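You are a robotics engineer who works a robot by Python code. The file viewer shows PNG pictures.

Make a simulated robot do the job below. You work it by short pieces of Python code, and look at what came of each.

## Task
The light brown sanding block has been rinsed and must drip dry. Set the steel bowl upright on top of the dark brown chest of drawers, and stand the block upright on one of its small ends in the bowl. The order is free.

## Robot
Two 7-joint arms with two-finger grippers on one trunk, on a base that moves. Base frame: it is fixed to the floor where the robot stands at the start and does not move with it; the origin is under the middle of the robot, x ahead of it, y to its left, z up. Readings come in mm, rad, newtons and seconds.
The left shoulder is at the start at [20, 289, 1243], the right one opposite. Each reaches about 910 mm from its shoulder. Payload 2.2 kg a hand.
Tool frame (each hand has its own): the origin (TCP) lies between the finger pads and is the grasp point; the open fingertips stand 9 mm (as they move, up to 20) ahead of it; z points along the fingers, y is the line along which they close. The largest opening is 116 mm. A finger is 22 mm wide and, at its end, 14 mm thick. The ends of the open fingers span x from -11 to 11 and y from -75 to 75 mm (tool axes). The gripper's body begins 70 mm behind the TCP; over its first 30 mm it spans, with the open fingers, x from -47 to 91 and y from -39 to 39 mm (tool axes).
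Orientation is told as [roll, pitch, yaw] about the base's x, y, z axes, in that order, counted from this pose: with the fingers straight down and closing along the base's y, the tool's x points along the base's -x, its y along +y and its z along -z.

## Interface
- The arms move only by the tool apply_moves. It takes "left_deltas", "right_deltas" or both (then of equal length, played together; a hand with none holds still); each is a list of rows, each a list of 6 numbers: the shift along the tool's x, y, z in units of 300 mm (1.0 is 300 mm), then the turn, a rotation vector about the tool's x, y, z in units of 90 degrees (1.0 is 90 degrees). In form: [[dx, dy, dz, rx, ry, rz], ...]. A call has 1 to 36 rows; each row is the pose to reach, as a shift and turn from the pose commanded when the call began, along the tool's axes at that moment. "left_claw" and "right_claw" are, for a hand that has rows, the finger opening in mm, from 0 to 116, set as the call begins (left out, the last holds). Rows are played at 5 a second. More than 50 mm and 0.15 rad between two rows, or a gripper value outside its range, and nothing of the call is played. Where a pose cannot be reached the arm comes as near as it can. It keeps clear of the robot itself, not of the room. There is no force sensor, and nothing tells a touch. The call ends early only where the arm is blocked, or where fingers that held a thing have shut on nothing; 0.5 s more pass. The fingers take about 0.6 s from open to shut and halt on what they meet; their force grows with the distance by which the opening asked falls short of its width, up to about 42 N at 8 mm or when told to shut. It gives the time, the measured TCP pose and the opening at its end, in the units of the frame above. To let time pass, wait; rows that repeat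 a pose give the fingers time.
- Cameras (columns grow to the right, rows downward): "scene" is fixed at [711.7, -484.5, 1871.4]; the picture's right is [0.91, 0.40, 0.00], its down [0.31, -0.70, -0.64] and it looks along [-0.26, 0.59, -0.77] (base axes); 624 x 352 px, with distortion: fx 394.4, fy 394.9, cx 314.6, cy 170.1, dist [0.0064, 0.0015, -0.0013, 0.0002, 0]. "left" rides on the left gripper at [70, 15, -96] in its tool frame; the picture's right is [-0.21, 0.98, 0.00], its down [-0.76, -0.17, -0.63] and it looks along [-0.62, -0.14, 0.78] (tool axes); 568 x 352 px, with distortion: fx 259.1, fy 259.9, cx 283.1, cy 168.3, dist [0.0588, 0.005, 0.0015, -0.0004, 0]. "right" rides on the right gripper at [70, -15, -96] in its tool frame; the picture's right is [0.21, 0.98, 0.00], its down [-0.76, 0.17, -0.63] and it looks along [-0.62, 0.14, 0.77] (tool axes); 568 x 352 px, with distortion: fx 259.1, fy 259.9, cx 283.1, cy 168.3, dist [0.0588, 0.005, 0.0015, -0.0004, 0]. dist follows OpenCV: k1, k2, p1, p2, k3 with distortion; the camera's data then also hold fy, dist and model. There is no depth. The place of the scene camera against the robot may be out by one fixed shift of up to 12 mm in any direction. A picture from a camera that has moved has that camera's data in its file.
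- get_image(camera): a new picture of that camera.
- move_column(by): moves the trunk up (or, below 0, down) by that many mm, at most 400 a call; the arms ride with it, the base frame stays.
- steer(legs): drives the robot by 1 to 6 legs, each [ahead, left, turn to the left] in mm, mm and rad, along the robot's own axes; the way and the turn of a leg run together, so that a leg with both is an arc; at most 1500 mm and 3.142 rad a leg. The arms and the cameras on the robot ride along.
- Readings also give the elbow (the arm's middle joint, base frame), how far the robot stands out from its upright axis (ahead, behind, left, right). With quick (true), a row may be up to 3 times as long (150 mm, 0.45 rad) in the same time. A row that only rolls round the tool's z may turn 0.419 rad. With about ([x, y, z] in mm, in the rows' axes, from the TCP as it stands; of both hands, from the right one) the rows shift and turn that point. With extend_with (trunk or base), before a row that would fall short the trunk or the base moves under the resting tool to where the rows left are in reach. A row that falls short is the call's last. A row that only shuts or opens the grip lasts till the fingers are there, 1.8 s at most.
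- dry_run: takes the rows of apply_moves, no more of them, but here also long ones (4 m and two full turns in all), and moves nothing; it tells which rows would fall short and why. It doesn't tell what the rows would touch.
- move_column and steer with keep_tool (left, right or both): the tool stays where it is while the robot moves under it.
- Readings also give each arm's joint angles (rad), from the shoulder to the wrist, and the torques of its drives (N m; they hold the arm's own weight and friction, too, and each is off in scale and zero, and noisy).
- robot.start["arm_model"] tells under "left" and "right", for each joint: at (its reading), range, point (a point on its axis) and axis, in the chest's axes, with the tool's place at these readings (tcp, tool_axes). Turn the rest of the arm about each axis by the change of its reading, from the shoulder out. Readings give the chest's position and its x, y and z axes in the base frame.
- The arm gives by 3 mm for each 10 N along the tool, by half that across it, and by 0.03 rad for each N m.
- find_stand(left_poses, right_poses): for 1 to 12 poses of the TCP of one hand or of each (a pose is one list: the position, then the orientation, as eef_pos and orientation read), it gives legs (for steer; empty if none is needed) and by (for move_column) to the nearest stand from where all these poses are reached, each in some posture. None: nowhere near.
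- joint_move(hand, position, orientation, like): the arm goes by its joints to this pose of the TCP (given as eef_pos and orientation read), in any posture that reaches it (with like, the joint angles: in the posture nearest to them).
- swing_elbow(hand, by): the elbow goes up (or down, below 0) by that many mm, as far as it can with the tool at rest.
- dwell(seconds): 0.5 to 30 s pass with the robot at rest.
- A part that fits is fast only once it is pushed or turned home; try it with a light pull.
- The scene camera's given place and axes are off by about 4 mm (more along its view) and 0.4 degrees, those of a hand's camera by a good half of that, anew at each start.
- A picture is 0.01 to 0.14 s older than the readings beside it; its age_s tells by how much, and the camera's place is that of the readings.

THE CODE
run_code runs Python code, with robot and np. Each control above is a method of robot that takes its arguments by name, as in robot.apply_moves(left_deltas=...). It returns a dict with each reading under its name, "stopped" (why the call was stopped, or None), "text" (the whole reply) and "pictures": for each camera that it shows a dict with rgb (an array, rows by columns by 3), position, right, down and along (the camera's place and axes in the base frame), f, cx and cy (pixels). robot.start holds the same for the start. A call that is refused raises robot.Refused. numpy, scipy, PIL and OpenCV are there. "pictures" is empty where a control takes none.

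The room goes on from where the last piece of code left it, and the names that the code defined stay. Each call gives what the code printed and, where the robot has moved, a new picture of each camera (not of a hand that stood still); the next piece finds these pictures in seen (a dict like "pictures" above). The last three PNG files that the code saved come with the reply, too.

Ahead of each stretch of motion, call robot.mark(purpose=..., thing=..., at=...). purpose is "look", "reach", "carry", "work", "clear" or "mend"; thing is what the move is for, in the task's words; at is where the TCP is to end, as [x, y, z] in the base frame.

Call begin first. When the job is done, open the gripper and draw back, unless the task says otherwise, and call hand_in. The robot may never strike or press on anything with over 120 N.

Request:
begin()

```text
The code runs in /workdir/runs/start0.
t: 0.0
left_eef_pos: [373.3, 397.7, 1221.9]
left_orientation: [0.0, 0.0, -0.001]
left_gripper_width: 114.3
left_joint angles: [2.967, -0.117, -0.419, 2.072, 0.216, -0.965, -0.522]
left_joint torques: [11.64, -1.39, -2.25, -8.54, 0.05, 0.05, 0.11]
left_elbow: [108.9, 258.5, 1592.9]
right_eef_pos: [417.6, -391.0, 1133.4]
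right_orientation: [-0.001, 0.0, 0.001]
right_gripper_width: 114.4
right_joint angles: [2.492, 1.082, 0.747, 2.046, 1.929, 1.429, -2.374]
right_joint torques: [13.4, -8.21, 9.54, -1.67, 0.04, -0.07, 0.18]
right_elbow: [152.5, -597.8, 1378.8]
trunk travel left (down, up): [-386.0, 104.0]
robot x, y, heading: [0.9, 0.8, -0.003]
stands out: [472.0, 297.0, 473.0, 685.0]
chest position: [3.8, -1.8, 1242.1]
chest axes: [[1.0, 0.0, -0.0029], [0.0, 1.0, 0.0014], [0.0029, -0.0014, 1.0]]
at 0 s; pictures: scene, right, left
```

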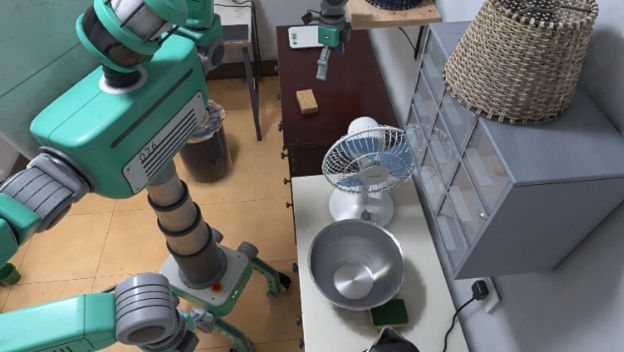

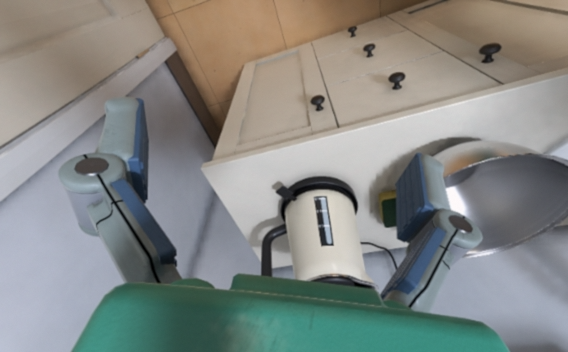

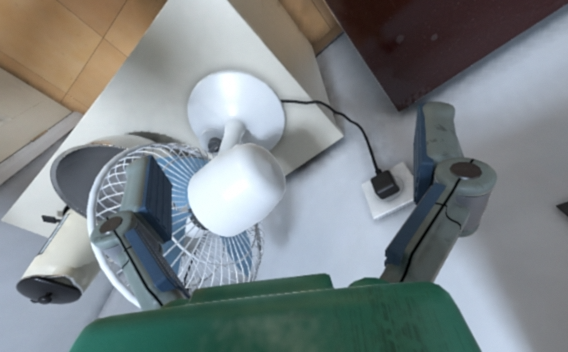

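```python
from PIL import Image
import cv2
S=robot.start
print(S.keys())
for k,v in S['pictures'].items():
    print(k,{a:(b if a!='rgb' else b.shape) for a,b in v.items()})
print(S['arm_model'])
def up(p,name,box=None,s=3):
    im=Image.fromarray(p['rgb'])
    if box: im=im.crop(box)
    im=im.resize((im.width*s,im.height*s),Image.BICUBIC); im.save(name)
P=S['pictures']
up(P['scene'],'a.png',(230,0,480,180),5)
up(P['scene'],'b.png',(260,160,510,352),5)
up(P['scene'],'c.png',None,2)
```

```text
dict_keys(['stopped', 'text', 't', 'left_eef_pos', 'left_orientation', 'left_gripper_width', 'left_joint angles', 'left_joint torques', 'left_elbow', 'right_eef_pos', 'right_orientation', 'right_gripper_width', 'right_joint angles', 'right_joint torques', 'right_elbow', 'trunk travel left (down, up)', 'robot x, y, heading', 'stands out', 'chest position', 'chest axes', 'pictures', 'arm_model'])
scene {'position': array([ 711.7, -484.5, 1871.4]), 'right': array([0.9146, 0.4043, 0.    ]), 'down': array([ 0.3098, -0.7009, -0.6425]), 'along': array([-0.2597,  0.5876, -0.7663]), 'f': 394.4, 'cx': 314.6, 'cy': 170.1, 'fy': 394.9, 'dist': array([ 0.0064,  0.0015, -0.0013,  0.0002,  0.    ]), 'model': 'radial', 'age_s': 0.106, 'rgb': (352, 624, 3)}
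right {'position': array([ 348.8, -406.9, 1228.2]), 'right': array([-0.2139,  0.9768,  0.0026]), 'down': array([0.7577, 0.1643, 0.6316]), 'along': array([ 0.6165,  0.1371, -0.7753]), 'f': 259.1, 'cx': 283.1, 'cy': 168.3, 'fy': 259.9, 'dist': array([ 0.0588,  0.005 ,  0.0015, -0.0004,  0.    ]), 'model': 'radial', 'age_s': 0.11, 'rgb': (352, 568, 3)}
left {'position': array([ 304.4,  412.3, 1317.4]), 'right': array([0.2154, 0.9765, 0.0035]), 'down': array([ 0.7571, -0.1692,  0.6311]), 'along': array([ 0.6168, -0.1332, -0.7758]), 'f': 259.1, 'cx': 283.1, 'cy': 168.3, 'fy': 259.9, 'dist': array([ 0.0588,  0.005 ,  0.0015, -0.0004,  0.    ]), 'model': 'radial', 'age_s': 0.122, 'rgb': (352, 568, 3)}
{'left': {'at': [2.96654, -0.11659, -0.41836, 2.07153, 0.21694, -0.96464, -0.52255], 'range': [[-1.15192, 2.96706], [-0.40143, 2.56563], [-2.56563, 2.56563], [0.03491, 2.51327], [-2.86234, 2.86234], [-2.00713, 2.00713], [-3.00197, 3.00197]], 'point': [[16.4, 217.4, 0.8], [16.4, 290.4, 0.7], [35.0, 277.8, 107.5], [106.7, 261.1, 353.5], [201.9, 308.0, 317.7], [365.3, 401.5, 188.2], [365.6, 401.3, 133.2]], 'axis': [[0.0, -1.0, 0.0014], [-0.9852, 0.0003, 0.1713], [-0.1701, 0.115, -0.9787], [-0.382, 0.9078, 0.173], [-0.7151, -0.409, 0.5668], [0.499, -0.8666, 0.0044], [-0.0052, 0.0021, 1.0]], 'slides': [False, False, False, False, False, False, False], 'tcp': [366.4, 401.0, -19.4], 'tool_axes': [[-1.0, 0.0001, -0.0052], [0.0001, 1.0, -0.0021], [0.0052, -0.0021, -1.0]]}, 'right': {'at': [2.49268, 1.08263, 0.74718, 2.04518, 1.92807, 1.4296, -2.374], 'range': [[-1.15192, 2.96706], [-0.40143, 2.56563], [-2.56563, 2.56563], [0.03491, 2.51327], [-2.86234, 2.86234], [-2.00713, 2.00713], [-3.00197, 3.00197]], 'point': [[16.4, -213.8, 1.4], [16.4, -286.8, 1.5], [47.2, -383.2, 42.5], [148.8, -598.1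, 139.4], [246.9, -544.3, 135.5], [409.9, -387.4, 103.8], [410.2, -387.5, 48.8]], 'axis': [[0.0, -1.0, 0.0014], [0.7985, -0.0009, -0.602], [0.2823, -0.8827, 0.3758], [-0.1525, 0.3454, 0.926], [0.7136, 0.6867, -0.1386], [-0.6939, 0.72, -0.0052], [0.0051, -0.0023, -1.0]], 'slides': [False, False, False, False, False, False, False], 'tcp': [411.0, -387.8, -103.8], 'tool_axes': [[-1.0, 0.0006, -0.0051], [0.0006, 1.0, -0.0022], [0.0051, -0.0023, -1.0]]}}
at 0 s; pictures: a.png, b.png, c.png
```

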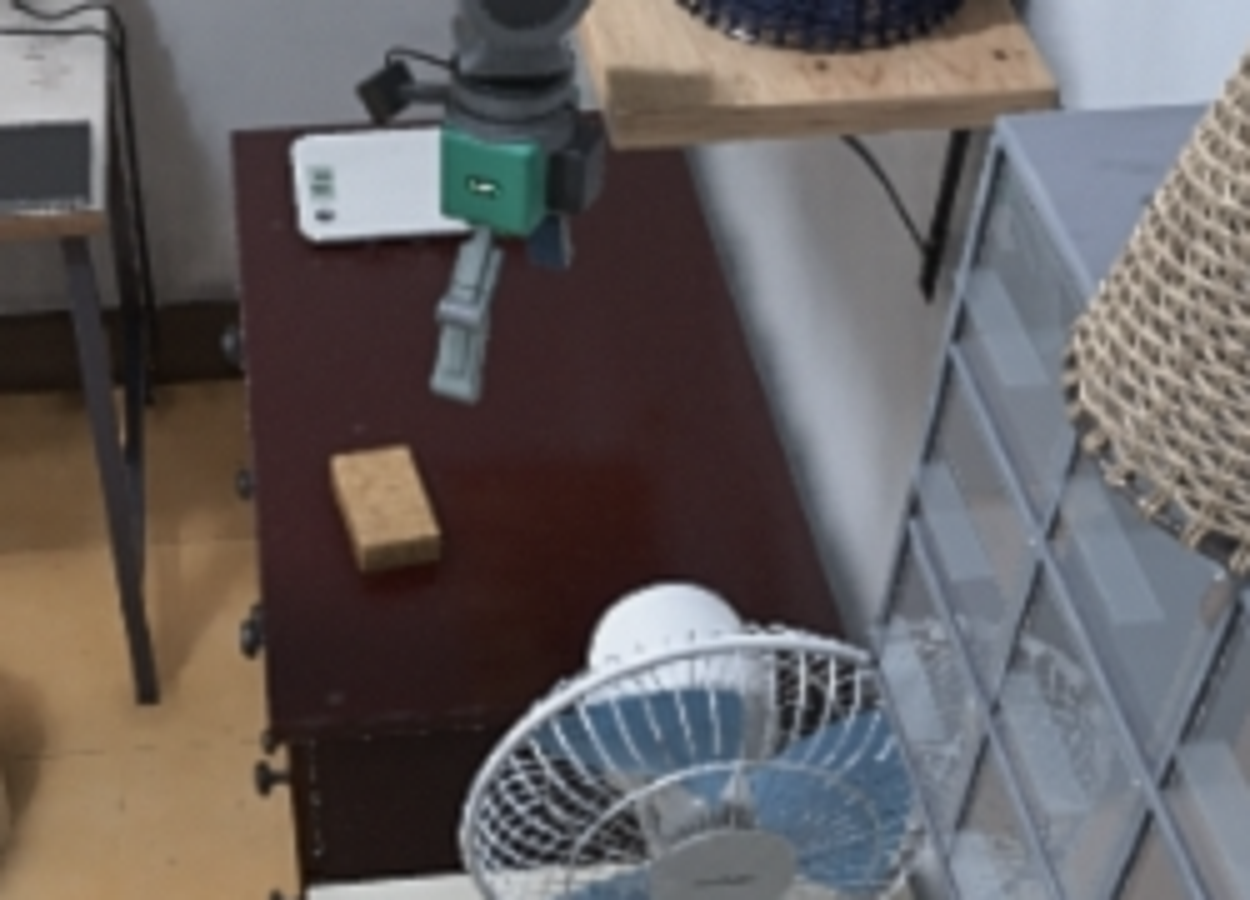

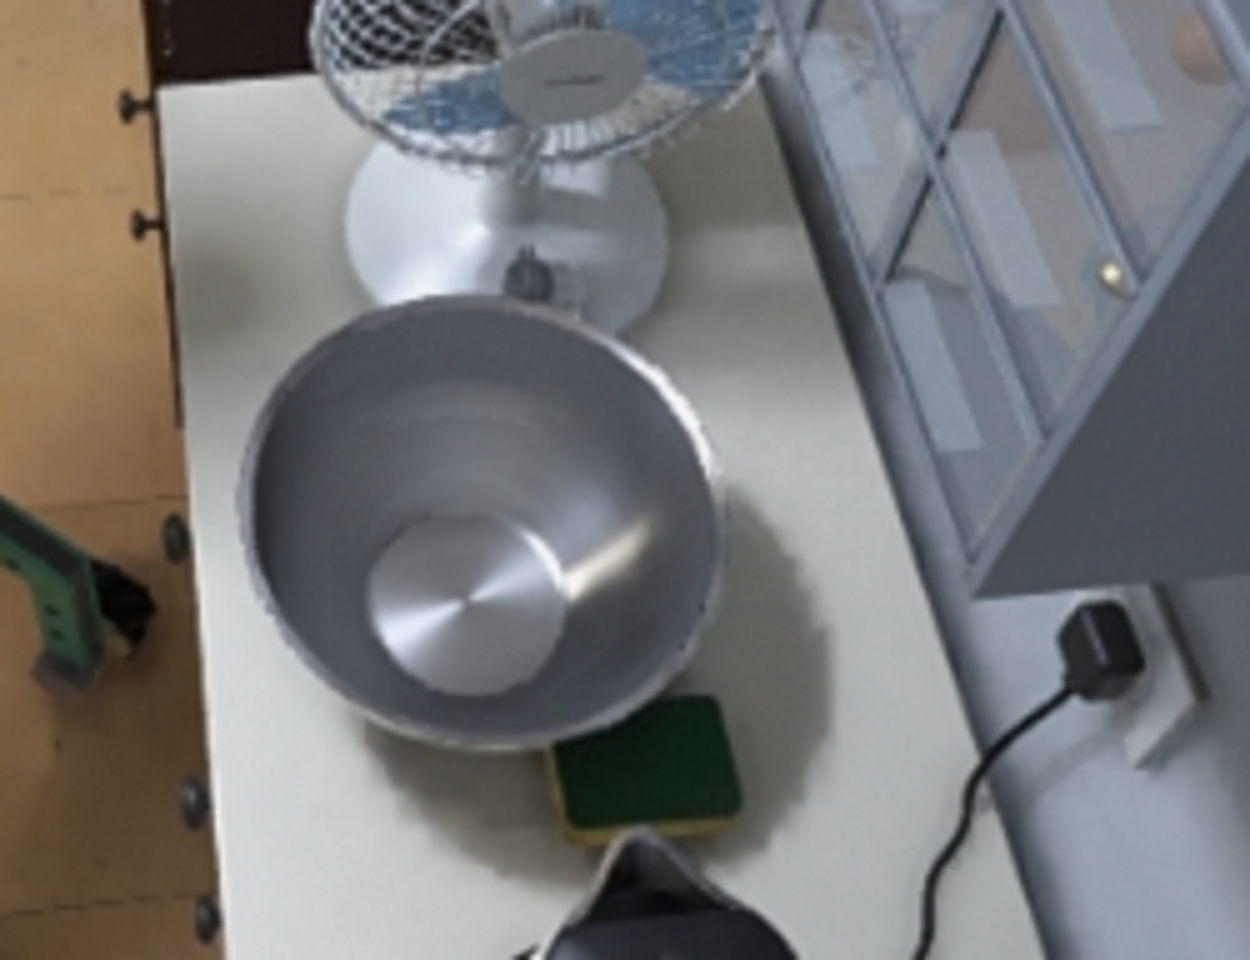

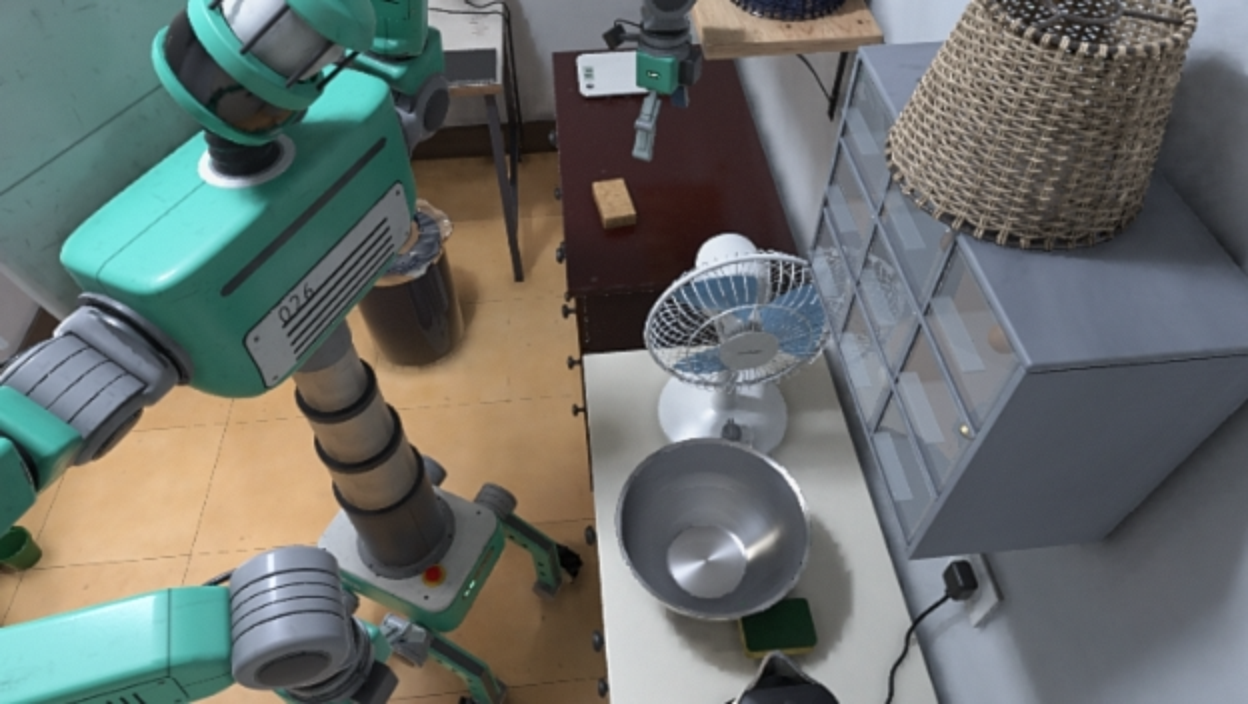

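```python
def K(p): return np.array([[p['f'],0,p['cx']],[0,p.get('fy',p['f']),p['cy']],[0,0,1.]])
def Rm(p): return np.array([p['right'],p['down'],p['along']])
def ray(p,u,v):
    x=cv2.undistortPoints(np.array([[[u,v]]],float),K(p),np.array(p['dist'],float)).ravel()
    d=Rm(p).T@np.array([x[0],x[1],1]); return np.array(p['position'],float),d/np.linalg.norm(d)
def atz(p,u,v,z):
    o,d=ray(p,u,v); return o+d*(z-o[2])/d[2]
def proj(p,X):
    X=np.atleast_2d(X).astype(float); c=(X-p['position'])@Rm(p).T
    return cv2.projectPoints(c,np.zeros(3),np.zeros(3),K(p),np.array(p['dist'],float))[0].reshape(-1,2)
def tri(*obs):
    A=np.zeros((3,3));b=np.zeros(3);rs=[ray(*o) for o in obs]
    for o,d in rs:
        M=np.eye(3)-np.outer(d,d);A+=M;b+=M@o
    X=np.linalg.solve(A,b)
    return X,[float(np.linalg.norm(np.cross(X-o,d))) for o,d in rs]
np.set_printoptions(precision=3,suppress=True)
up(P['left'],'a.png',None,3)
up(P['right'],'b.png',None,3)
```

```text
at 0 s; pictures: a.png, b.png
```

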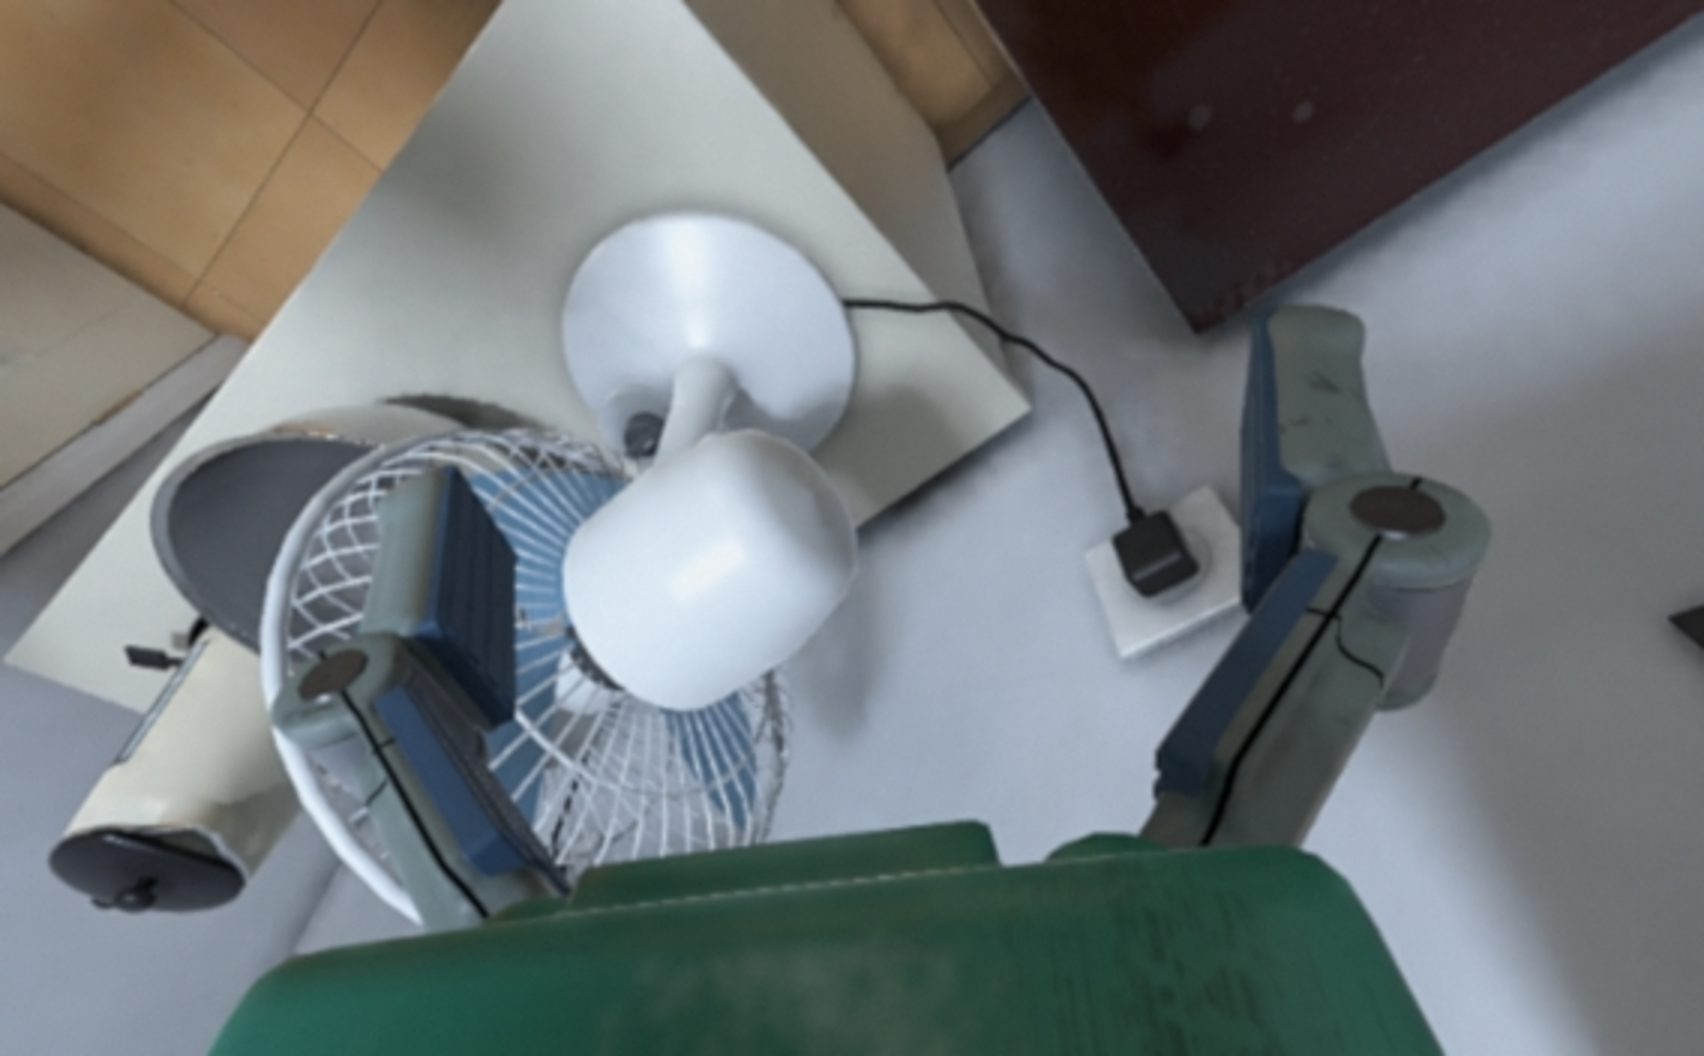

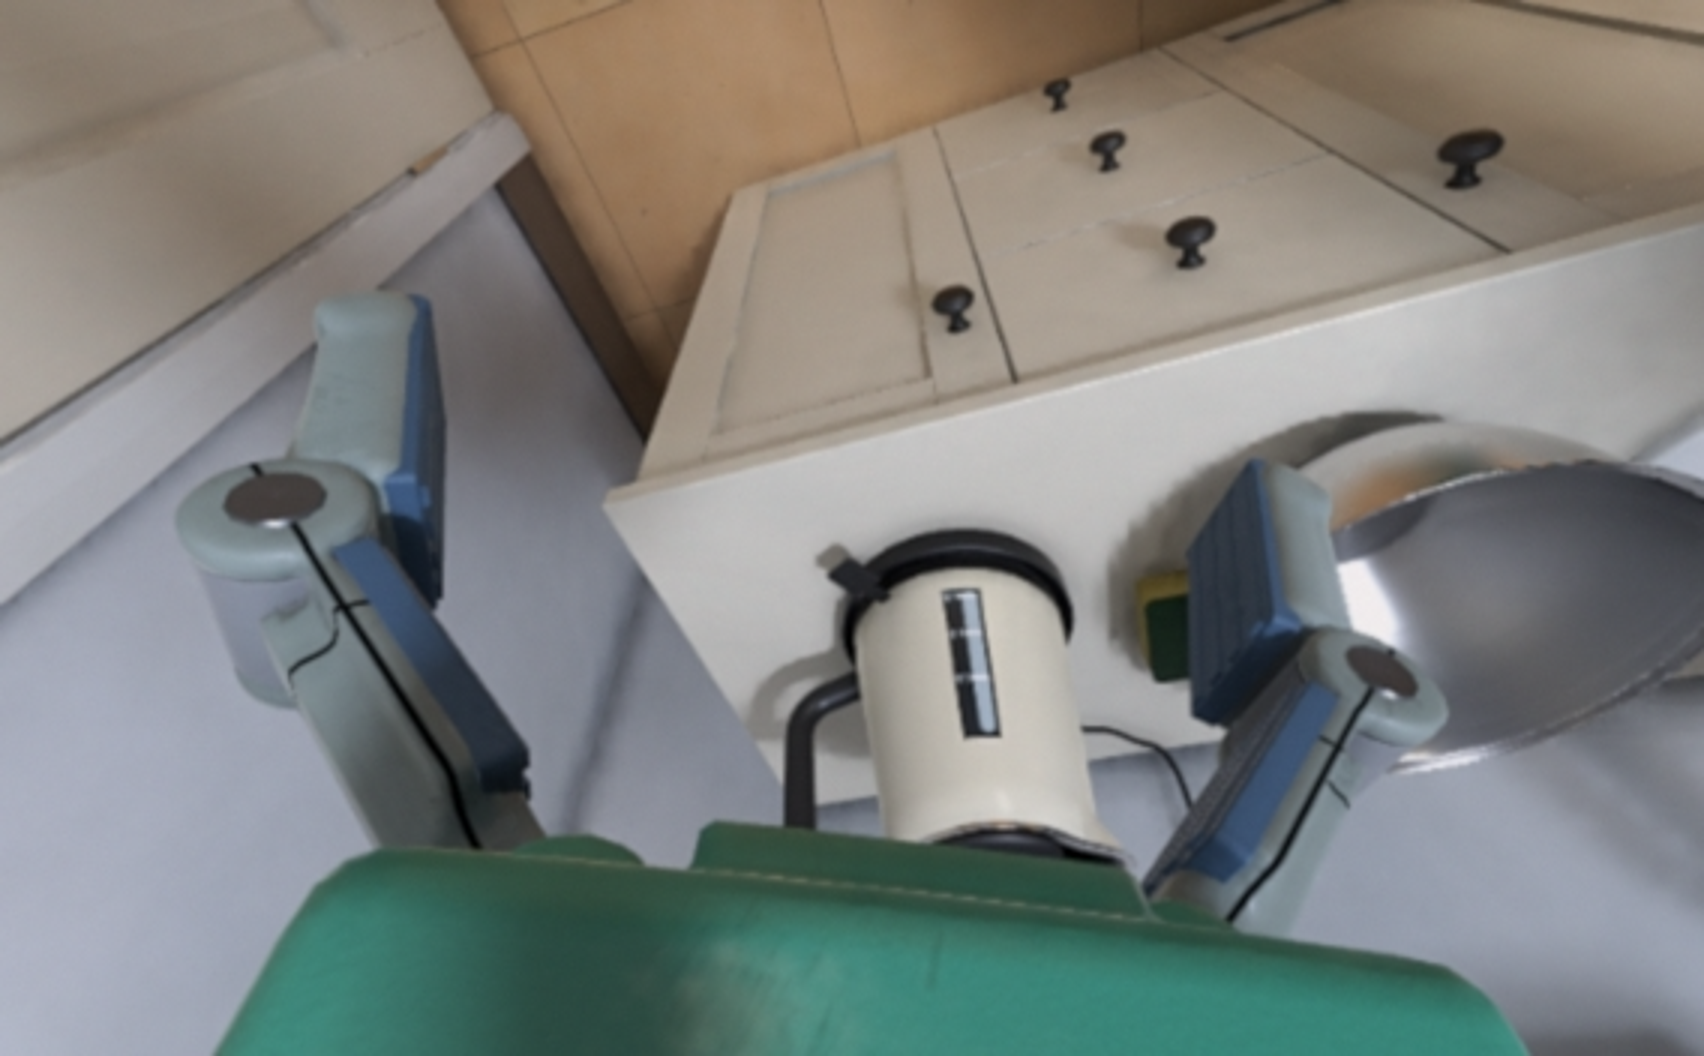

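```python
sc,L,R=P['scene'],P['left'],P['right']
def c3(x,y): return ((x+.5)/3-.5,(y+.5)/3-.5)
def sa(x,y): return (230+(x+.5)/5-.5,(y+.5)/5-.5)
def sb(x,y): return (260+(x+.5)/5-.5,160+(y+.5)/5-.5)
print('cab corner',tri((R,*c3(606,506)),(L,*c3(4,660))))
print('fan knob',tri((sc,*sb(527,275)),(L,*c3(643,432))))
print('knob',tri((sc,*sb(176,537)),(R,*c3(1470,148))))
print('knob',tri((sc,*sb(194,802)),(R,*c3(1190,232))))
for z in (700,750,800,850,900):
    print(z)
    print(' cab L',[atz(L,*c3(*q),z)[:2] for q in [(1030,408),(683,0),(502,0),(4,660)]])
    print(' cab S',[atz(sc,*sb(*q),z)[:2] for q in [(160,88),(310,76),(225,950),(770,100),(1045,950)]])
    print(' cab R',[atz(R,*c3(*q),z)[:2] for q in [(606,506),(1700,228),(820,805)]])
    print(' chest L',[atz(L,*c3(*q),z)[:2] for q in [(1197,333),(975,0),(1700,15)]])
    print(' chest S',[atz(sc,*sa(*q),z)[:2] for q in [(273,735),(490,722),(232,131),(685,150),(840,620)]])
```

```text
cab corner (array([ 728.374, -500.442,  794.984]), [1.3756617767495665, 1.375661776749606])
fan knob (array([579.649, 200.256, 846.089]), [0.18913973266897482, 0.18913973266899514])
knob (array([412.556,  31.264, 661.626]), [1.955608680108439, 1.955608680108383])
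knob (array([ 497.591, -121.457,  664.135]), [1.2039717675158859, 1.2039717675158226])
700
 cab L [array([717.643, 493.975]), array([352.732, 291.147]), array([329.643, 175.739]), array([ 803.372, -664.45 ])]
 cab S [array([248.674, 345.896]), array([348.784, 403.09 ]), array([ 554.494, -198.287]), array([677.594, 522.563]), array([974.703, -12.102])]
 cab R [array([ 813.829, -521.251]), array([426.869, 172.149]), array([1248.587, -247.311])]
 chest L [array([673.59, 638.08]), array([393.884, 479.142]), array([517.595, 926.308])]
 chest S [array([150.819, 477.832]), array([307.078, 562.911]), array([-305.443, 1284.685]), array([ 169.107, 1451.389]), array([535.652, 795.905])]
750
 cab L [array([684.176, 487.361]), array([348.818, 300.959]), array([327.599, 194.897]), array([ 762.963, -577.25 ])]
 cab S [array([268.437, 310.452]), array([364.275, 365.204]), array([ 561.204, -210.504]), array([679.05 , 479.578]), array([963.477, -32.266])]
 cab R [array([ 769.809, -510.427]), array([419.479, 117.336]), array([1163.412, -262.418])]
 chest L [array([643.691, 619.796]), array([386.637, 473.729]), array([500.33 , 884.681])]
 chest S [array([174.76 , 436.756]), array([324.349, 518.203]), array([-262.027, 1209.169]), array([ 192.267, 1368.758]), array([543.167, 741.253])]
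800
 cab L [array([650.71 , 480.746]), array([344.903, 310.77 ]), array([325.554, 214.055]), array([ 722.554, -490.05 ])]
 cab S [array([288.201, 275.007]), array([379.766, 327.318]), array([ 567.914, -222.72 ]), array([680.506, 436.592]), array([952.251, -52.43 ])]
 cab R [array([ 725.789, -499.602]), array([412.088,  62.522]), array([1078.237, -277.525])]
 chest L [array([613.792, 601.511]), array([379.39 , 468.316]), array([483.064, 843.054])]
 chest S [array([198.701, 395.68 ]), array([341.62 , 473.496]), array([-218.611, 1133.653]), array([ 215.427, 1286.126]), array([550.681, 686.6  ])]
850
 cab L [array([617.244, 474.132]), array([340.989, 320.582]), array([323.51 , 233.212]), array([ 682.145, -402.849])]
 cab S [array([307.965, 239.563]), array([395.256, 289.432]), array([ 574.624, -234.937]), array([681.962, 393.607]), array([941.025, -72.594])]
 cab R [array([ 681.769, -488.777]), array([404.698,   7.709]), array([ 993.062, -292.631])]
 chest L [array([583.893, 583.226]), array([372.144, 462.903]), array([465.799, 801.427])]
 chest S [array([222.641, 354.604]), array([358.891, 428.788]), array([-175.196, 1058.138]), array([ 238.587, 1203.495]), array([558.195, 631.947])]
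900
 cab L [array([583.777, 467.517]), array([337.075, 330.393]), array([321.466, 252.37 ]), array([ 641.736, -315.649])]
 cab S [array([327.729, 204.118]), array([410.747, 251.547]), array([ 581.334, -247.154]), array([683.417, 350.621]), array([929.799, -92.758])]
 cab R [array([ 637.749, -477.953]), array([397.308, -47.104]), array([ 907.887, -307.738])]
 chest L [array([553.995, 564.941]), array([364.897, 457.489]), array([448.533, 759.801])]
 chest S [array([246.582, 313.528]), array([376.162, 384.08 ]), array([-131.78 ,  982.622]), array([ 261.747, 1120.863]), array([565.71 , 577.294])]
at 0 s; pictures: none, as the robot has not moved
```

```python
from scipy.optimize import least_squares
ang=np.radians(29.6); nn=np.array([np.cos(ang),np.sin(ang),0]); tt=np.array([-np.sin(ang),np.cos(ang),0])
def nt(X): X=np.array(X); return np.array([X@nn,X@tt,X[2]])
def W(n,t,z): return n*nn+t*tt+np.array([0,0,z])
rimS=[sb(*q) for q in [(238,510),(262,425),(330,335),(400,302),(470,294),(560,308),(650,358),(705,430),(727,520),(712,610),(660,695),(580,738),(500,751),(420,740),(340,700),(275,622),(248,560)]]
rimL=[c3(*q) for q in [(150,520),(165,480),(210,447),(270,434),(330,437),(165,570),(200,613),(250,648)]]
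rimR=[c3(*q) for q in [(1340,528),(1420,490),(1500,468),(1590,459),(1690,478),(1400,772),(1480,762),(1560,735),(1640,700),(1700,660)]]
def res(x):
    r=[]
    for p,pts in ((sc,rimS),(L,rimL),(R,rimR)):
        for q in pts:
            X=atz(p,*q,x[2]); r.append(np.hypot(X[0]-x[0],X[1]-x[1])-x[3])
    return r
f=least_squares(res,[580,0,920,130]); print(f.x,f.fun, nt(f.x[:3]))
for z in (797,800,805): print('bottom',atz(sc,*sb(468,603),z),atz(sc,*sb(369,603),z),atz(sc,*sb(567,603),z))
# block
for z in (850,855,860):
    c=[atz(sc,*sa(*q),z) for q in [(330,456),(408,445),(440,535),(360,546)]]
    print(z,np.array(c),[np.linalg.norm(c[i]-c[(i+1)%4]) for i in range(4)])
print([atz(sc,*sa(*q),828) for q in [(362,573),(440,560)]])
print('scale',[nt(atz(sc,*sa(*q),840)) for q in [(292,140),(305,240),(470,232)]])
print('fanbase',[nt(atz(sc,*sb(*q),800)) for q in [(345,225),(668,240)]])
print('fan motor',tri((sc,*sa(665,640)),(L,*c3(760,540))))
for z in (1050,1100,1150,1200): print('fan top',z,nt(atz(sc,*sa(750,635),z)),nt(atz(sc,*sa(462,835),z-130)),nt(atz(sc,*sb(775,20),z-130)))
for z in (1100,1150,1200,1250,1300): print('wallcab bottom',z,nt(atz(sc,455,279,z)),nt(atz(sc,552,270,z)),nt(atz(sc,405,130,z)))
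for z in (1400,1450,1500,1550): print('wallcab top',z,nt(atz(sc,514,183,z)),nt(atz(sc,430,23,z)))
for z in (1200,1300,1400,1500): print('shelf',z,nt(atz(sc,*sa(610,112),z)),nt(atz(sc,*sa(1057,88),z)))
```

```text
[617.583   6.238 922.143 129.509] [ 2.344 -1.787  1.273  1.334  0.03   0.326  0.485 -1.803 -4.539 -4.458
  0.644  1.454  2.814  4.123  4.302  1.116  1.008 -1.439 -1.842 -1.434
 -1.274 -2.01  -2.064 -2.219 -4.149  0.004  1.161  0.828 -0.105 -2.868
  1.106  3.517 -0.08   2.008  2.193] [ 540.066 -299.626  922.143]
bottom [616.507   5.983 797.   ] [564.336 -17.091 797.   ] [668.664  29.056 797.   ]
bottom [616.773   4.614 800.   ] [564.748 -18.396 800.   ] [668.784  27.622 800.   ]
bottom [617.216   2.331 805.   ] [565.434 -20.572 805.   ] [668.984  25.232 805.   ]
850 [[125.411 651.183 850.   ]
 [177.581 689.614 850.   ]
 [245.681 598.853 850.   ]
 [194.002 561.958 850.   ]] [np.float64(64.79696970049531), np.float64(113.46883528516044), np.float64(63.49741485266461), np.float64(112.5423881649378)]
855 [[128.281 645.624 855.   ]
 [180.196 683.867 855.   ]
 [247.962 593.55  855.   ]
 [196.537 556.836 855.   ]] [np.float64(64.47977286428765), np.float64(112.91337789684482), np.float64(63.18657965170192), np.float64(111.99146595931367)]
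860 [[131.151 640.064 860.   ]
 [182.81  678.119 860.   ]
 [250.244 588.247 860.   ]
 [199.071 551.713 860.   ]] [np.float64(64.1625760280801), np.float64(112.35792050852885), np.float64(62.87574445073915), np.float64(111.44054375368903)]
[array([197.685, 556.464, 828.   ]), array([247.493, 595.025, 828.   ])]
scale [array([ 427.868, 1001.742,  840.   ]), array([429.943, 829.412, 840.   ]), array([582.552, 827.091, 840.   ])]
fanbase [array([500.706, -31.569, 800.   ]), array([710.212, -64.733, 800.   ])]
fan motor (array([ 504.978,  329.706, 1075.496]), [1.2670582918396103, 1.2670582918395148])
fan top 1050 [ 659.075   61.559 1050.   ] [484.301  32.821 920.   ] [779.562  15.562 920.   ]
fan top 1100 [ 642.057   10.77  1100.   ] [478.793  -9.518 970.   ] [758.537 -25.87  970.   ]
fan top 1150 [ 625.039  -40.02  1150.   ] [ 473.286  -51.857 1020.   ] [ 737.513  -67.302 1020.   ]
fan top 1200 [ 608.021  -90.809 1200.   ] [ 467.779  -94.197 1070.   ] [ 716.488 -108.735 1070.   ]
wallcab bottom 1100 [ 704.173 -451.292 1100.   ] [ 912.944 -452.03  1100.   ] [ 709.652   -9.791 1100.   ]
wallcab bottom 1150 [ 683.129 -472.132 1150.   ] [ 878.368 -472.822 1150.   ] [ 688.253  -59.248 1150.   ]
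wallcab bottom 1200 [ 662.084 -492.971 1200.   ] [ 843.791 -493.614 1200.   ] [ 666.853 -108.704 1200.   ]
wallcab bottom 1250 [ 641.04  -513.811 1250.   ] [ 809.215 -514.406 1250.   ] [ 645.454 -158.161 1250.   ]
wallcab bottom 1300 [ 619.996 -534.651 1300.   ] [ 774.639 -535.198 1300.   ] [ 624.055 -207.618 1300.   ]
wallcab top 1400 [ 717.098 -435.476 1400.   ] [ 721.845   24.816 1400.   ]
wallcab top 1450 [ 681.291 -471.256 1450.   ] [ 685.534  -59.785 1450.   ]
wallcab top 1500 [ 645.483 -507.036 1500.   ] [ 649.223 -144.387 1500.   ]
wallcab top 1550 [ 609.676 -542.815 1550.   ] [ 612.912 -228.989 1550.   ]
shelf 1200 [ 617.326  395.291 1200.   ] [ 913.041  394.398 1200.   ]
shelf 1300 [ 581.904  221.311 1300.   ] [ 833.575  220.551 1300.   ]
shelf 1400 [ 546.483   47.331 1400.   ] [ 754.109   46.705 1400.   ]
shelf 1500 [ 511.061 -126.648 1500.   ] [ 674.642 -127.142 1500.   ]
at 0 s; pictures: none, as the robot has not moved
```

```python
def s2(x,y): return ((x+.5)/2-.5,(y+.5)/2-.5)
for nm,q in dict(bin_front=(420,366),bin_right=(464,330),bin_left=(372,340),tableleg=(519,280),wheel=(570,572),wall_far=(500,152),pot=(20,565)).items():
    X=atz(sc,*s2(*q),0); print(nm,X,nt(X))
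ringS=[sa(*q) for q in [(462,835),(480,775),(540,708),(620,663),(700,640),(780,634),(860,655)]]+[sb(*q) for q in [(312,40),(350,115),(430,155),(520,167),(620,150),(700,115),(760,55)]]
ringL=[c3(*q) for q in [(415,915),(340,850),(285,750),(270,640),(290,550),(340,485),(420,445)]]
def circ(x,N=720):
    c=x[:3];a,e=x[3],x[4]
    n=np.array([np.cos(a)*np.cos(e),np.sin(a)*np.cos(e),np.sin(e)]);u=np.cross([0,0,1],n);u/=np.linalg.norm(u);v=np.cross(n,u)
    th=np.linspace(0,2*np.pi,N,endpoint=False)
    return c+x[5]*(np.outer(np.cos(th),u)+np.outer(np.sin(th),v)),n
def circres(x,obs):
    _,n=circ(x,4);r=[]
    for p,pts in obs:
        for q in pts:
            o,d=ray(p,*q);X=o+d*((x[:3]-o)@n)/(d@n);r.append(np.linalg.norm(X-x[:3])-x[5])
    return r
ff=least_squares(circres,[550,240,1030,-1.1,0.1,135],args=([(sc,ringS),(L,ringL)],));print(ff.x,nt(ff.x[:3]),ff.fun)
fanring,fann=circ(ff.x,36)
print(fanring[np.argmin(fanring@nn)],nt(fanring[np.argmin(fanring@nn)]))
up(sc,'a.png',(130,60,330,352),4)
up(sc,'b.png',(285,0,375,90),10)
print(proj(sc,[S['left_eef_pos']]))
print(robot.dry_run(left_deltas=[[0,-0.5,0,0,0,0.5]]))
```

```text
bin_front [-460.314  603.785    0.   ] [-102.006  752.356    0.   ]
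bin_right [-414.564  780.514    0.   ] [ 25.067 883.424   0.   ]
bin_left [-653.275  630.066   -0.   ] [-256.803  870.52    -0.   ]
tableleg [-363.21  1041.692    0.   ] [ 198.726 1085.151    0.   ]
wheel [244.78  204.794   0.   ] [313.992  57.16    0.   ]
wall_far [-765.308 1616.938    0.   ] [ 133.242 1783.937    0.   ]
pot [-1016.603  -331.827    -0.   ] [-1047.835   213.621    -0.   ]
[ 567.663  218.145 1066.164   -1.073    0.045  128.808] [ 601.331  -90.716 1066.164] [ 4.041  1.952 -0.334 -1.339 -0.739  1.246  0.33   4.15   2.711 -0.796
 -0.34  -0.23   1.696 -1.907  1.444  1.187 -0.779 -3.15  -3.651 -3.617
 -1.876]
[ 454.491  156.634 1066.164] [ 472.545  -88.3   1066.164]
[[331.48   60.512]]
{'stopped': None, 'text': "left hand would fall short: row 1 (row 1: the arm would meet the robot's body; short by 74.0 mm and 0.384 rad; another posture of the arm reaches the last pose; with extend_with the robot looks for a place from which the rows are in reach)", 'left hand would fall short': "row 1 (row 1: the arm would meet the robot's body; short by 74.0 mm and 0.384 rad; another posture of the arm reaches the last pose; with extend_with the robot looks for a place from which the rows are in reach)", 'pictures': {}}
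at 0 s; pictures: scene, a.png, b.png
```

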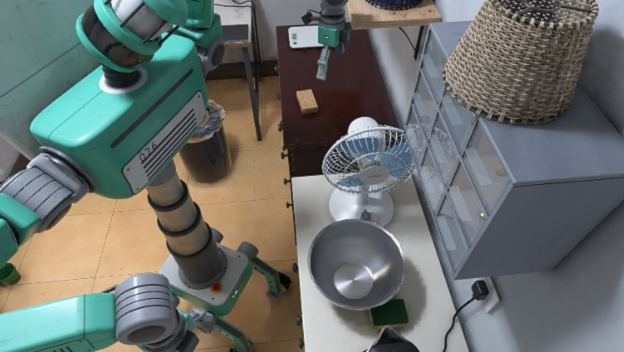

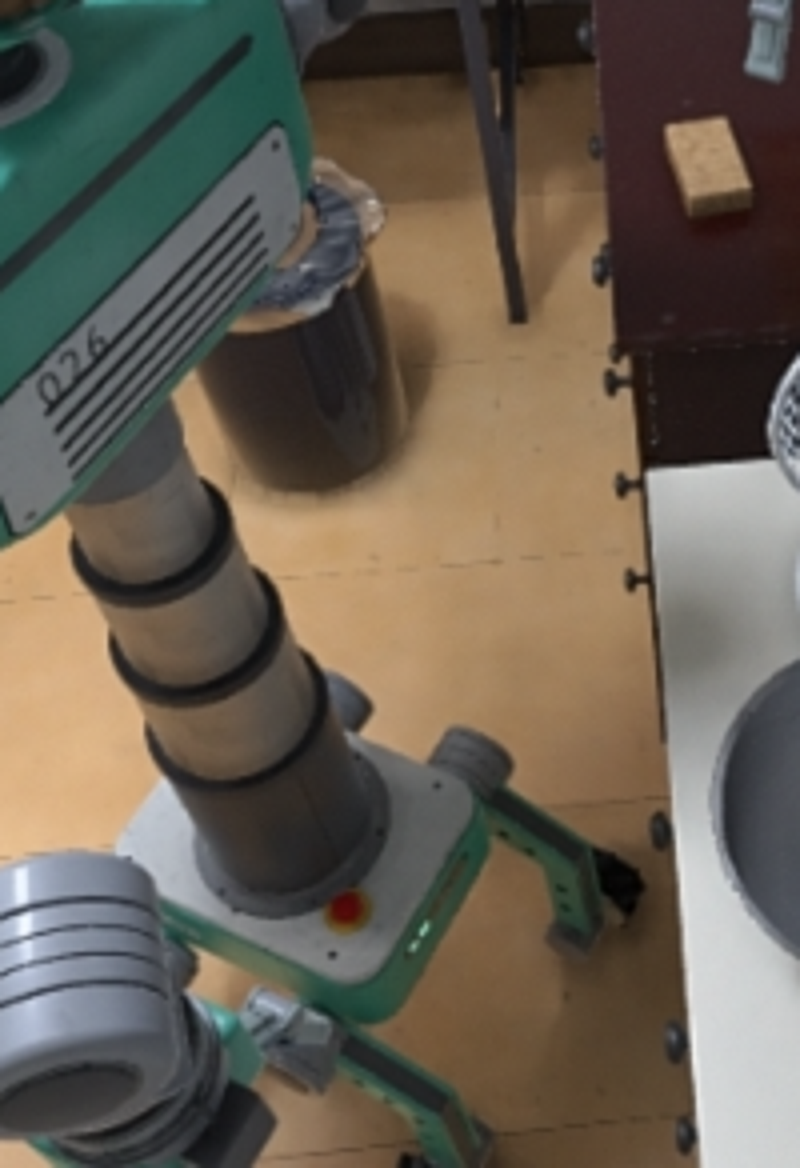

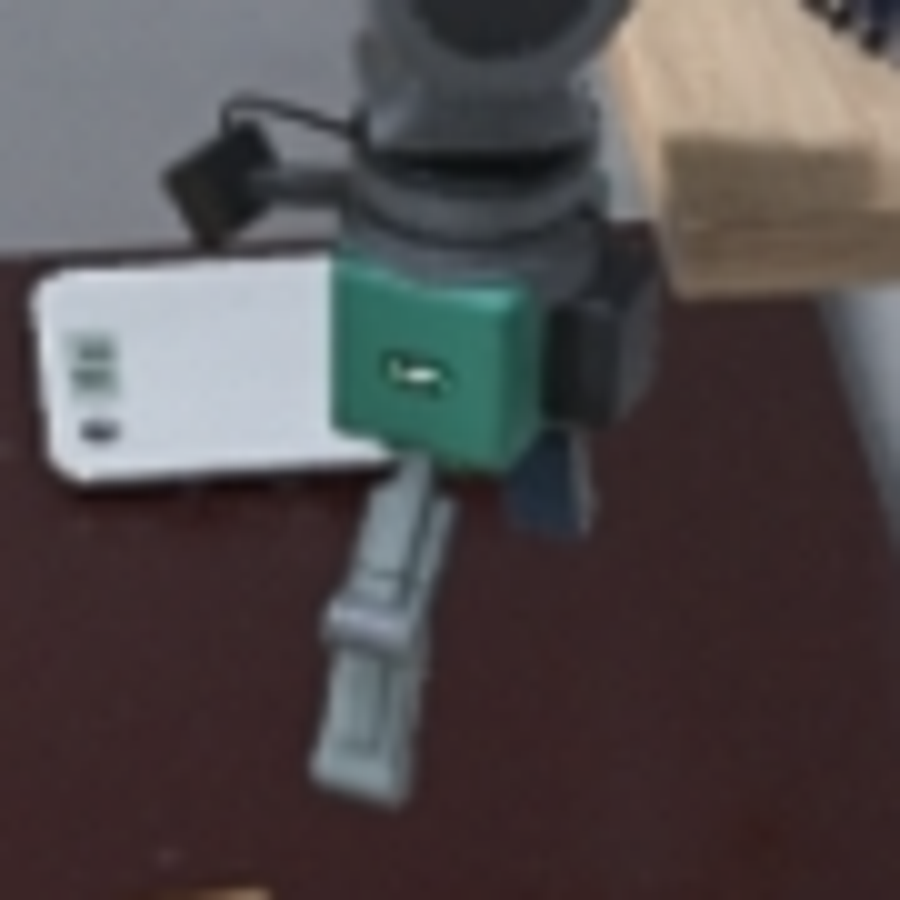

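```python
from scipy.spatial.transform import Rotation as Ro, Slerp, RotationSpline
from scipy.interpolate import CubicSpline, PchipInterpolator
bc=f.x.copy()
zs=np.arange(795,925,10.)
for p,pts in ((L,[(270,426),(320,408),(380,403),(430,410)]),(R,[(1300,468),(1340,443),(1390,426),(1450,420),(1550,437),(1615,460)])):
    for q in pts:
        print(np.array([np.hypot(*(atz(p,*c3(*q),z)[:2]-bc[:2])) for z in zs]).round(0))
R0=np.diag([-1.,1,-1])
def RofO(o): return Ro.from_euler('xyz',o).as_matrix()@R0
def OofR(Rr): return Ro.from_matrix(Rr@R0.T).as_euler('xyz')
def rot(ax,deg): ax=np.array(ax,float); return Ro.from_rotvec(ax/np.linalg.norm(ax)*np.radians(deg)).as_matrix()
AM=S['arm_model']
def fk(h,q):
    m=AM[h];Rr=np.eye(3);t=np.zeros(3);pts=[];axs=[]
    for i in range(7):
        p=np.array(m['point'][i]);a=np.array(m['axis'][i]);pts.append(Rr@p+t);axs.append(Rr@a)
        Q=Ro.from_rotvec(a/np.linalg.norm(a)*(q[i]-m['at'][i])).as_matrix()
        t=Rr@(p-Q@p)+t;Rr=Rr@Q
    return Rr@np.array(m['tcp'])+t,Rr@np.array(m['tool_axes']).T,np.array(pts),np.array(axs)
CH=np.array(S['chest position'])
def ik(h,p,Rr,q0,ch=CH):
    lo,hi=np.array(AM[h]['range']).T;q0=np.clip(q0,lo+1e-4,hi-1e-4)
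    def r(q):
        a,b,_,_=fk(h,q);return np.r_[(a+ch-p)/100,Ro.from_matrix(b@Rr.T).as_rotvec()*2,(q-q0)*0.03]
    s=least_squares(r,q0,bounds=(lo,hi));return s.x,np.linalg.norm(s.fun[:6])
def rows_of(p0,Rr0,poses):
    return [list(np.r_[Rr0.T@(p-p0)/300,Ro.from_matrix(Rr0.T@Rr).as_rotvec()/(np.pi/2)]) for p,Rr in poses]
def path(keys,step=40,astep=0.12,n=None,ease=True):
    Pp=np.array([k[0] for k in keys],float);Rs=Ro.from_matrix([k[1] for k in keys])
    d=[max(np.linalg.norm(Pp[i+1]-Pp[i])/step,(Rs[i].inv()*Rs[i+1]).magnitude()/astep,1e-3) for i in range(len(keys)-1)]
    s=np.r_[0,np.cumsum(d)]
    fp=PchipInterpolator(s,Pp);mid=Rs[len(keys)//2];fr=PchipInterpolator(s,(mid.inv()*Rs).as_rotvec())
    ss=np.linspace(0,s[-1],600);pp=fp(ss);rr=mid*Ro.from_rotvec(fr(ss))
    c=np.r_[0,np.cumsum(np.maximum(np.linalg.norm(np.diff(pp,axis=0),axis=1)/step,(rr[:-1].inv()*rr[1:]).magnitude()/astep)+1e-9)]
    if n is None: n=int(np.ceil(c[-1]))+(2 if ease else 0)
    w=np.ones(n)
    if ease and n>=4: w[0]=w[-1]=.35;w[1]=w[-2]=.7
    u=np.interp(np.cumsum(w)/w.sum()*c[-1],c,ss)
    return [(fp(x),(mid*Ro.from_rotvec(fr(x))).as_matrix()) for x in u]
cmd={h:(np.array(S[h+'_eef_pos'],float),RofO(S[h+'_orientation'])) for h in ('left','right')}
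# gripper outline in scene picture
p0,Rl=cmd['left']
for nm,q,y in (('box low',(612,425),-20),('box top',(622,300),-20),('boxfar',(662,262),20),('cam out',(163,175),10),('cam low',(212,247),8),('cam top',(250,120),20),('green lo',(503,472),-38),('green lo2',(333,430),-38)):
    o,d=ray(sc,285+(q[0]+.5)/10-.5,(q[1]+.5)/10-.5);o=Rl.T@(o-p0);d=Rl.T@d;print(nm,o+d*(y-o[1])/d[1])
```

```text
[128. 123. 119. 115. 113. 111. 111. 112. 114. 116. 120. 124. 129.]
[ 99.  98.  98.  99. 101. 104. 107. 112. 117. 123. 129. 136. 143.]
[ 77.  80.  85.  90.  96. 102. 109. 116. 123. 131. 139. 146. 155.]
[ 65.  72.  80.  87.  95. 103. 111. 120. 128. 136. 145. 153. 162.]
[ 50.  60.  70.  80.  91. 101. 111. 121. 131. 142. 152. 162. 172.]
[ 55.  65.  74.  84.  94. 104. 114. 124. 134. 144. 154. 164. 174.]
[ 65.  71.  78.  86.  95. 104. 113. 122. 132. 141. 151. 161. 171.]
[ 79.  81.  84.  89.  95. 101. 109. 116. 125. 134. 143. 152. 162.]
[119. 114. 109. 106. 104. 104. 105. 108. 112. 117. 123. 130. 138.]
[159. 150. 141. 134. 127. 121. 117. 114. 113. 114. 116. 120. 125.]
box low [-45.17  -20.    -80.637]
box top [ -45.558  -20.    -115.811]
boxfar [ -42.131   20.    -104.192]
cam out [  96.214   10.    -102.273]
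cam low [ 81.177   8.    -86.1  ]
cam top [  75.047   20.    -117.377]
green lo [-22.535 -38.    -71.638]
green lo2 [ 25.417 -38.    -71.591]
at 0 s; pictures: none, as the robot has not moved
```

```python
Z=np.array([0,0,1.])
def hv(deg): return np.array([np.cos(np.radians(deg)),np.sin(np.radians(deg)),0])
def rimpose(c,az,tilt=22,depth=14,rr=125):
    o=hv(az);a=np.radians(tilt);z=-np.cos(a)*Z-np.sin(a)*o;y=-np.cos(a)*o+np.sin(a)*Z
    return np.array(c[:3])+o*rr+z*depth,np.c_[np.cross(y,z),y,z]
def blockR(az,phi,camup):
    e=hv(az);a=np.radians(phi);d=np.cos(a)*e-np.sin(a)*Z;u=np.sin(a)*e+np.cos(a)*Z
    x=u if camup else -u
    return np.c_[x,np.cross(d,x),d]
def standR(Rg,az,yaw): return rot(Z,yaw)@rot(np.cross(Z,hv(az)),90)@Rg
def sim(h,keys,q=None,ch=CH,dry=True):
    q=np.array(S[h+'_joint angles']) if q is None else np.array(q)
    allp=[]
    for i in range(len(keys)-1):
        seg=path(keys[i:i+2],ease=False)
        for p,Rr in seg: q,e=ik(h,p,Rr,q,ch)
        allp+=path(keys[i:i+2],n=4,ease=False)
        pts=fk(h,q)[2]+ch
        print('  ',keys[i+1][0].round(0),q.round(2),round(e,3),'elb',pts[3].round(0),'wr',pts[5].round(0))
    if dry: print(robot.dry_run(**{h+'_deltas':rows_of(*keys[0],allp)})['text'])
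for az in (240,255):
    g,Rg=rimpose(bc,az)
    sim('right',[cmd['right'],(g-Rg[:,2]*80,Rg),(g,Rg),(g+Z*70,Rg),rimpose([410,-120,1000],az),rimpose([630,90,1000],az),rimpose([630,90,955],az)])
for camup,phi in ((False,44),(True,32)):
  for yaw in (-45,-90):
    Rg=blockR(-82.4,phi,camup);g=np.array([574.6,156,844]);Rs_=standR(Rg,-82.4,yaw)
    print(camup,yaw)
    sim('left',[cmd['left'],(g+Z*100,Rg),(g,Rg),(g+Z*100,Rg),(np.array([560,300,1100.]),Rs_),(np.array([630,90,1090.]),Rs_),(np.array([630,90,928.]),Rs_)])
```

```text
[ 543. -123.  983.] [ 1.95  0.46  0.85  1.75  1.84  0.62 -1.53] 0.0 elb [ 340. -430. 1349.] wr [ 504. -191. 1176.]
   [558. -97. 909.] [ 1.79  0.35  0.83  1.6   1.79  0.53 -1.51] 0.0 elb [ 366. -390. 1301.] wr [ 519. -165. 1102.]
   [558. -97. 979.] [ 1.91  0.39  0.89  1.66  1.87  0.63 -1.54] 0.0 elb [ 353. -406. 1340.] wr [ 519. -165. 1172.]
   [ 350. -224.  987.] [ 2.22  0.87  0.57  2.45  1.26  0.61 -1.06] 0.0 elb [ 233. -556. 1373.] wr [ 311. -291. 1179.]
   [570. -14. 987.] [ 1.83  0.22  1.01  1.5   1.86  0.72 -1.47] 0.0 elb [ 373. -343. 1322.] wr [ 531.  -81. 1179.]
   [570. -14. 942.] [ 1.76  0.2   0.97  1.47  1.81  0.66 -1.45] 0.0 elb [ 379. -335. 1297.] wr [ 531.  -81. 1134.]
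every row is in reach
   [ 579. -138.  983.] [ 1.84  0.48  0.96  1.53  2.07  0.77 -2.1 ] 0.0 elb [ 347. -435. 1316.] wr [ 559. -214. 1176.]
   [ 587. -109.  909.] [ 1.7   0.38  0.94  1.41  2.04  0.68 -2.1 ] 0.0 elb [ 367. -399. 1270.] wr [ 566. -185. 1102.]
   [ 587. -109.  979.] [ 1.82  0.41  0.98  1.47  2.08  0.77 -2.08] 0.0 elb [ 358. -410. 1311.] wr [ 566. -185. 1172.]
   [ 379. -236.  987.] [ 2.19  0.91  0.61  2.3   1.64  0.62 -1.72] 0.0 elb [ 230. -564. 1362.] wr [ 359. -311. 1179.]
   [599. -26. 987.] [ 1.77  0.22  1.05  1.31  2.08  0.82 -2.01] 0.0 elb [ 377. -343. 1300.] wr [ 579. -101. 1179.]
   [599. -26. 942.] [ 1.7   0.2   1.02  1.28  2.05  0.76 -2.02] 0.0 elb [ 381. -336. 1274.] wr [ 579. -101. 1134.]
every row is in reach
False -45
   [575. 156. 944.] [ 1.82  0.53  0.68  1.49  0.01 -0.52 -1.72] 0.0 elb [ 340.  456. 1300.] wr [ 555.  304. 1088.]
   [575. 156. 844.] [ 1.56  0.49  0.76  1.32  0.02 -0.51 -1.85] 0.0 elb [ 351.  442. 1219.] wr [555. 304. 988.]
   [575. 156. 944.] [ 1.82  0.53  0.68  1.49  0.01 -0.52 -1.72] 0.0 elb [ 340.  456. 1300.] wr [ 555.  304. 1088.]
   [ 560.  300. 1100.] [ 2.51 -0.4  -0.03  1.88 -0.94 -0.45 -1.12] 0.001 elb [ 244.  148. 1495.] wr [ 473.  185. 1249.]
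   [ 630.   90. 1090.] [ 2.2  -0.4   0.38  1.23 -1.   -1.09 -1.12] 0.0 elb [ 304.  136. 1416.] wr [ 542.  -25. 1239.]
   [630.  90. 928.] [ 1.83 -0.4   0.35  1.09 -1.26 -1.07 -0.9 ] 0.0 elb [ 347.  137. 1301.] wr [ 542.  -25. 1077.]
left hand would fall short: row 16 (row 16: the arm would meet the robot's body; short by 38.0 mm and 0.332 rad; another posture of the arm reaches the last pose; with extend_with the robot looks for a place from which the rows are in reach)
False -90
   [575. 156. 944.] [ 1.82  0.53  0.68  1.49  0.01 -0.52 -1.72] 0.0 elb [ 340.  456. 1300.] wr [ 555.  304. 1088.]
   [575. 156. 844.] [ 1.56  0.49  0.76  1.32  0.02 -0.51 -1.85] 0.0 elb [ 351.  442. 1219.] wr [555. 304. 988.]
   [575. 156. 944.] [ 1.82  0.53  0.68  1.49  0.01 -0.52 -1.72] 0.0 elb [ 340.  456. 1300.] wr [ 555.  304. 1088.]
   [ 560.  300. 1100.] [ 2.54 -0.38 -0.23  2.12 -0.62  0.38 -2.15] 0.0 elb [ 237.  161. 1508.] wr [ 417.  281. 1249.]
   [ 630.   90. 1090.] [ 2.46 -0.4   0.13  1.74  0.38  0.08 -3.  ] 0.316 elb [ 254.  143. 1483.] wr [ 487.  112. 1241.]
   [630.  90. 928.] [ 2.07 -0.4   0.08  1.64  0.38  0.35 -3.  ] 0.332 elb [ 329.  144. 1375.] wr [ 487.  114. 1079.]
left hand would fall short: row 18, 19, 20, 21, 22, 23, 24 (row 18: the arm would meet the robot's body; short by 53.0 mm and 0.0 rad; another posture of the arm reaches the last pose; with extend_with the robot looks for a place from which the rows are in reach)
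True -45
   [575. 156. 944.] [ 1.92  0.1  -0.    1.45  1.31 -1.03  0.56] 0.0 elb [ 371.  324. 1339.] wr [ 551.  331. 1054.]
   [575. 156. 844.] [ 1.67  0.1   0.02  1.24  1.33 -1.02  0.5 ] 0.0 elb [ 384.  324. 1247.] wr [551. 331. 954.]
   [575. 156. 944.] [ 1.92  0.1  -0.    1.45  1.31 -1.03  0.55] 0.0 elb [ 371.  324. 1339.] wr [ 551.  331. 1054.]
   [ 560.  300. 1100.] [ 2.5  -0.4  -0.14  1.82 -0.22 -0.43  1.29] 0.001 elb [ 245.  151. 1496.] wr [ 493.  213. 1276.]
   [ 630.   90. 1090.] [ 2.24 -0.4   0.28  1.19 -0.65 -0.99  1.77] 0.0 elb [ 299.  139. 1426.] wr [ 563.    3. 1266.]
   [630.  90. 928.] [ 1.9  -0.4   0.25  1.1  -0.92 -0.89  2.01] 0.0 elb [ 344.  139. 1321.] wr [ 563.    3. 1104.]
left hand would fall short: row 15 (row 15: the arm would meet the robot's body; short by 11.0 mm and 0.087 rad; another posture of the arm reaches the last pose; with extend_with the robot looks for a place from which the rows are in reach)
True -90
   [575. 156. 944.] [ 1.92  0.1  -0.    1.45  1.31 -1.03  0.56] 0.0 elb [ 371.  324. 1339.] wr [ 551.  331. 1054.]
   [575. 156. 844.] [ 1.67  0.1   0.02  1.24  1.33 -1.02  0.5 ] 0.0 elb [ 384.  324. 1247.] wr [551. 331. 954.]
   [575. 156. 944.] [ 1.92  0.1  -0.    1.45  1.31 -1.03  0.55] 0.0 elb [ 371.  324. 1339.] wr [ 551.  331. 1054.]
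   [ 560.  300. 1100.] [ 2.59 -0.11 -0.07  2.    0.74 -0.06 -0.56] 0.0 elb [ 237.  252. 1535.] wr [ 451.  286. 1276.]
   [ 630.   90. 1090.] [ 2.42 -0.4   0.17  1.55 -0.33 -0.34  0.86] 0.001 elb [ 263.  142. 1473.] wr [ 521.   76. 1266.]
   [630.  90. 928.] [ 2.06 -0.4   0.14  1.47 -1.27 -0.24  1.77] 0.001 elb [ 329.  143. 1373.] wr [ 521.   75. 1104.]
left hand would fall short: row 18 (row 18: the arm would meet the robot's body; short by 43.0 mm and 0.0 rad; another posture of the arm reaches the last pose; with extend_with the robot looks for a place from which the rows are in reach)
at 0 s; pictures: scene
```

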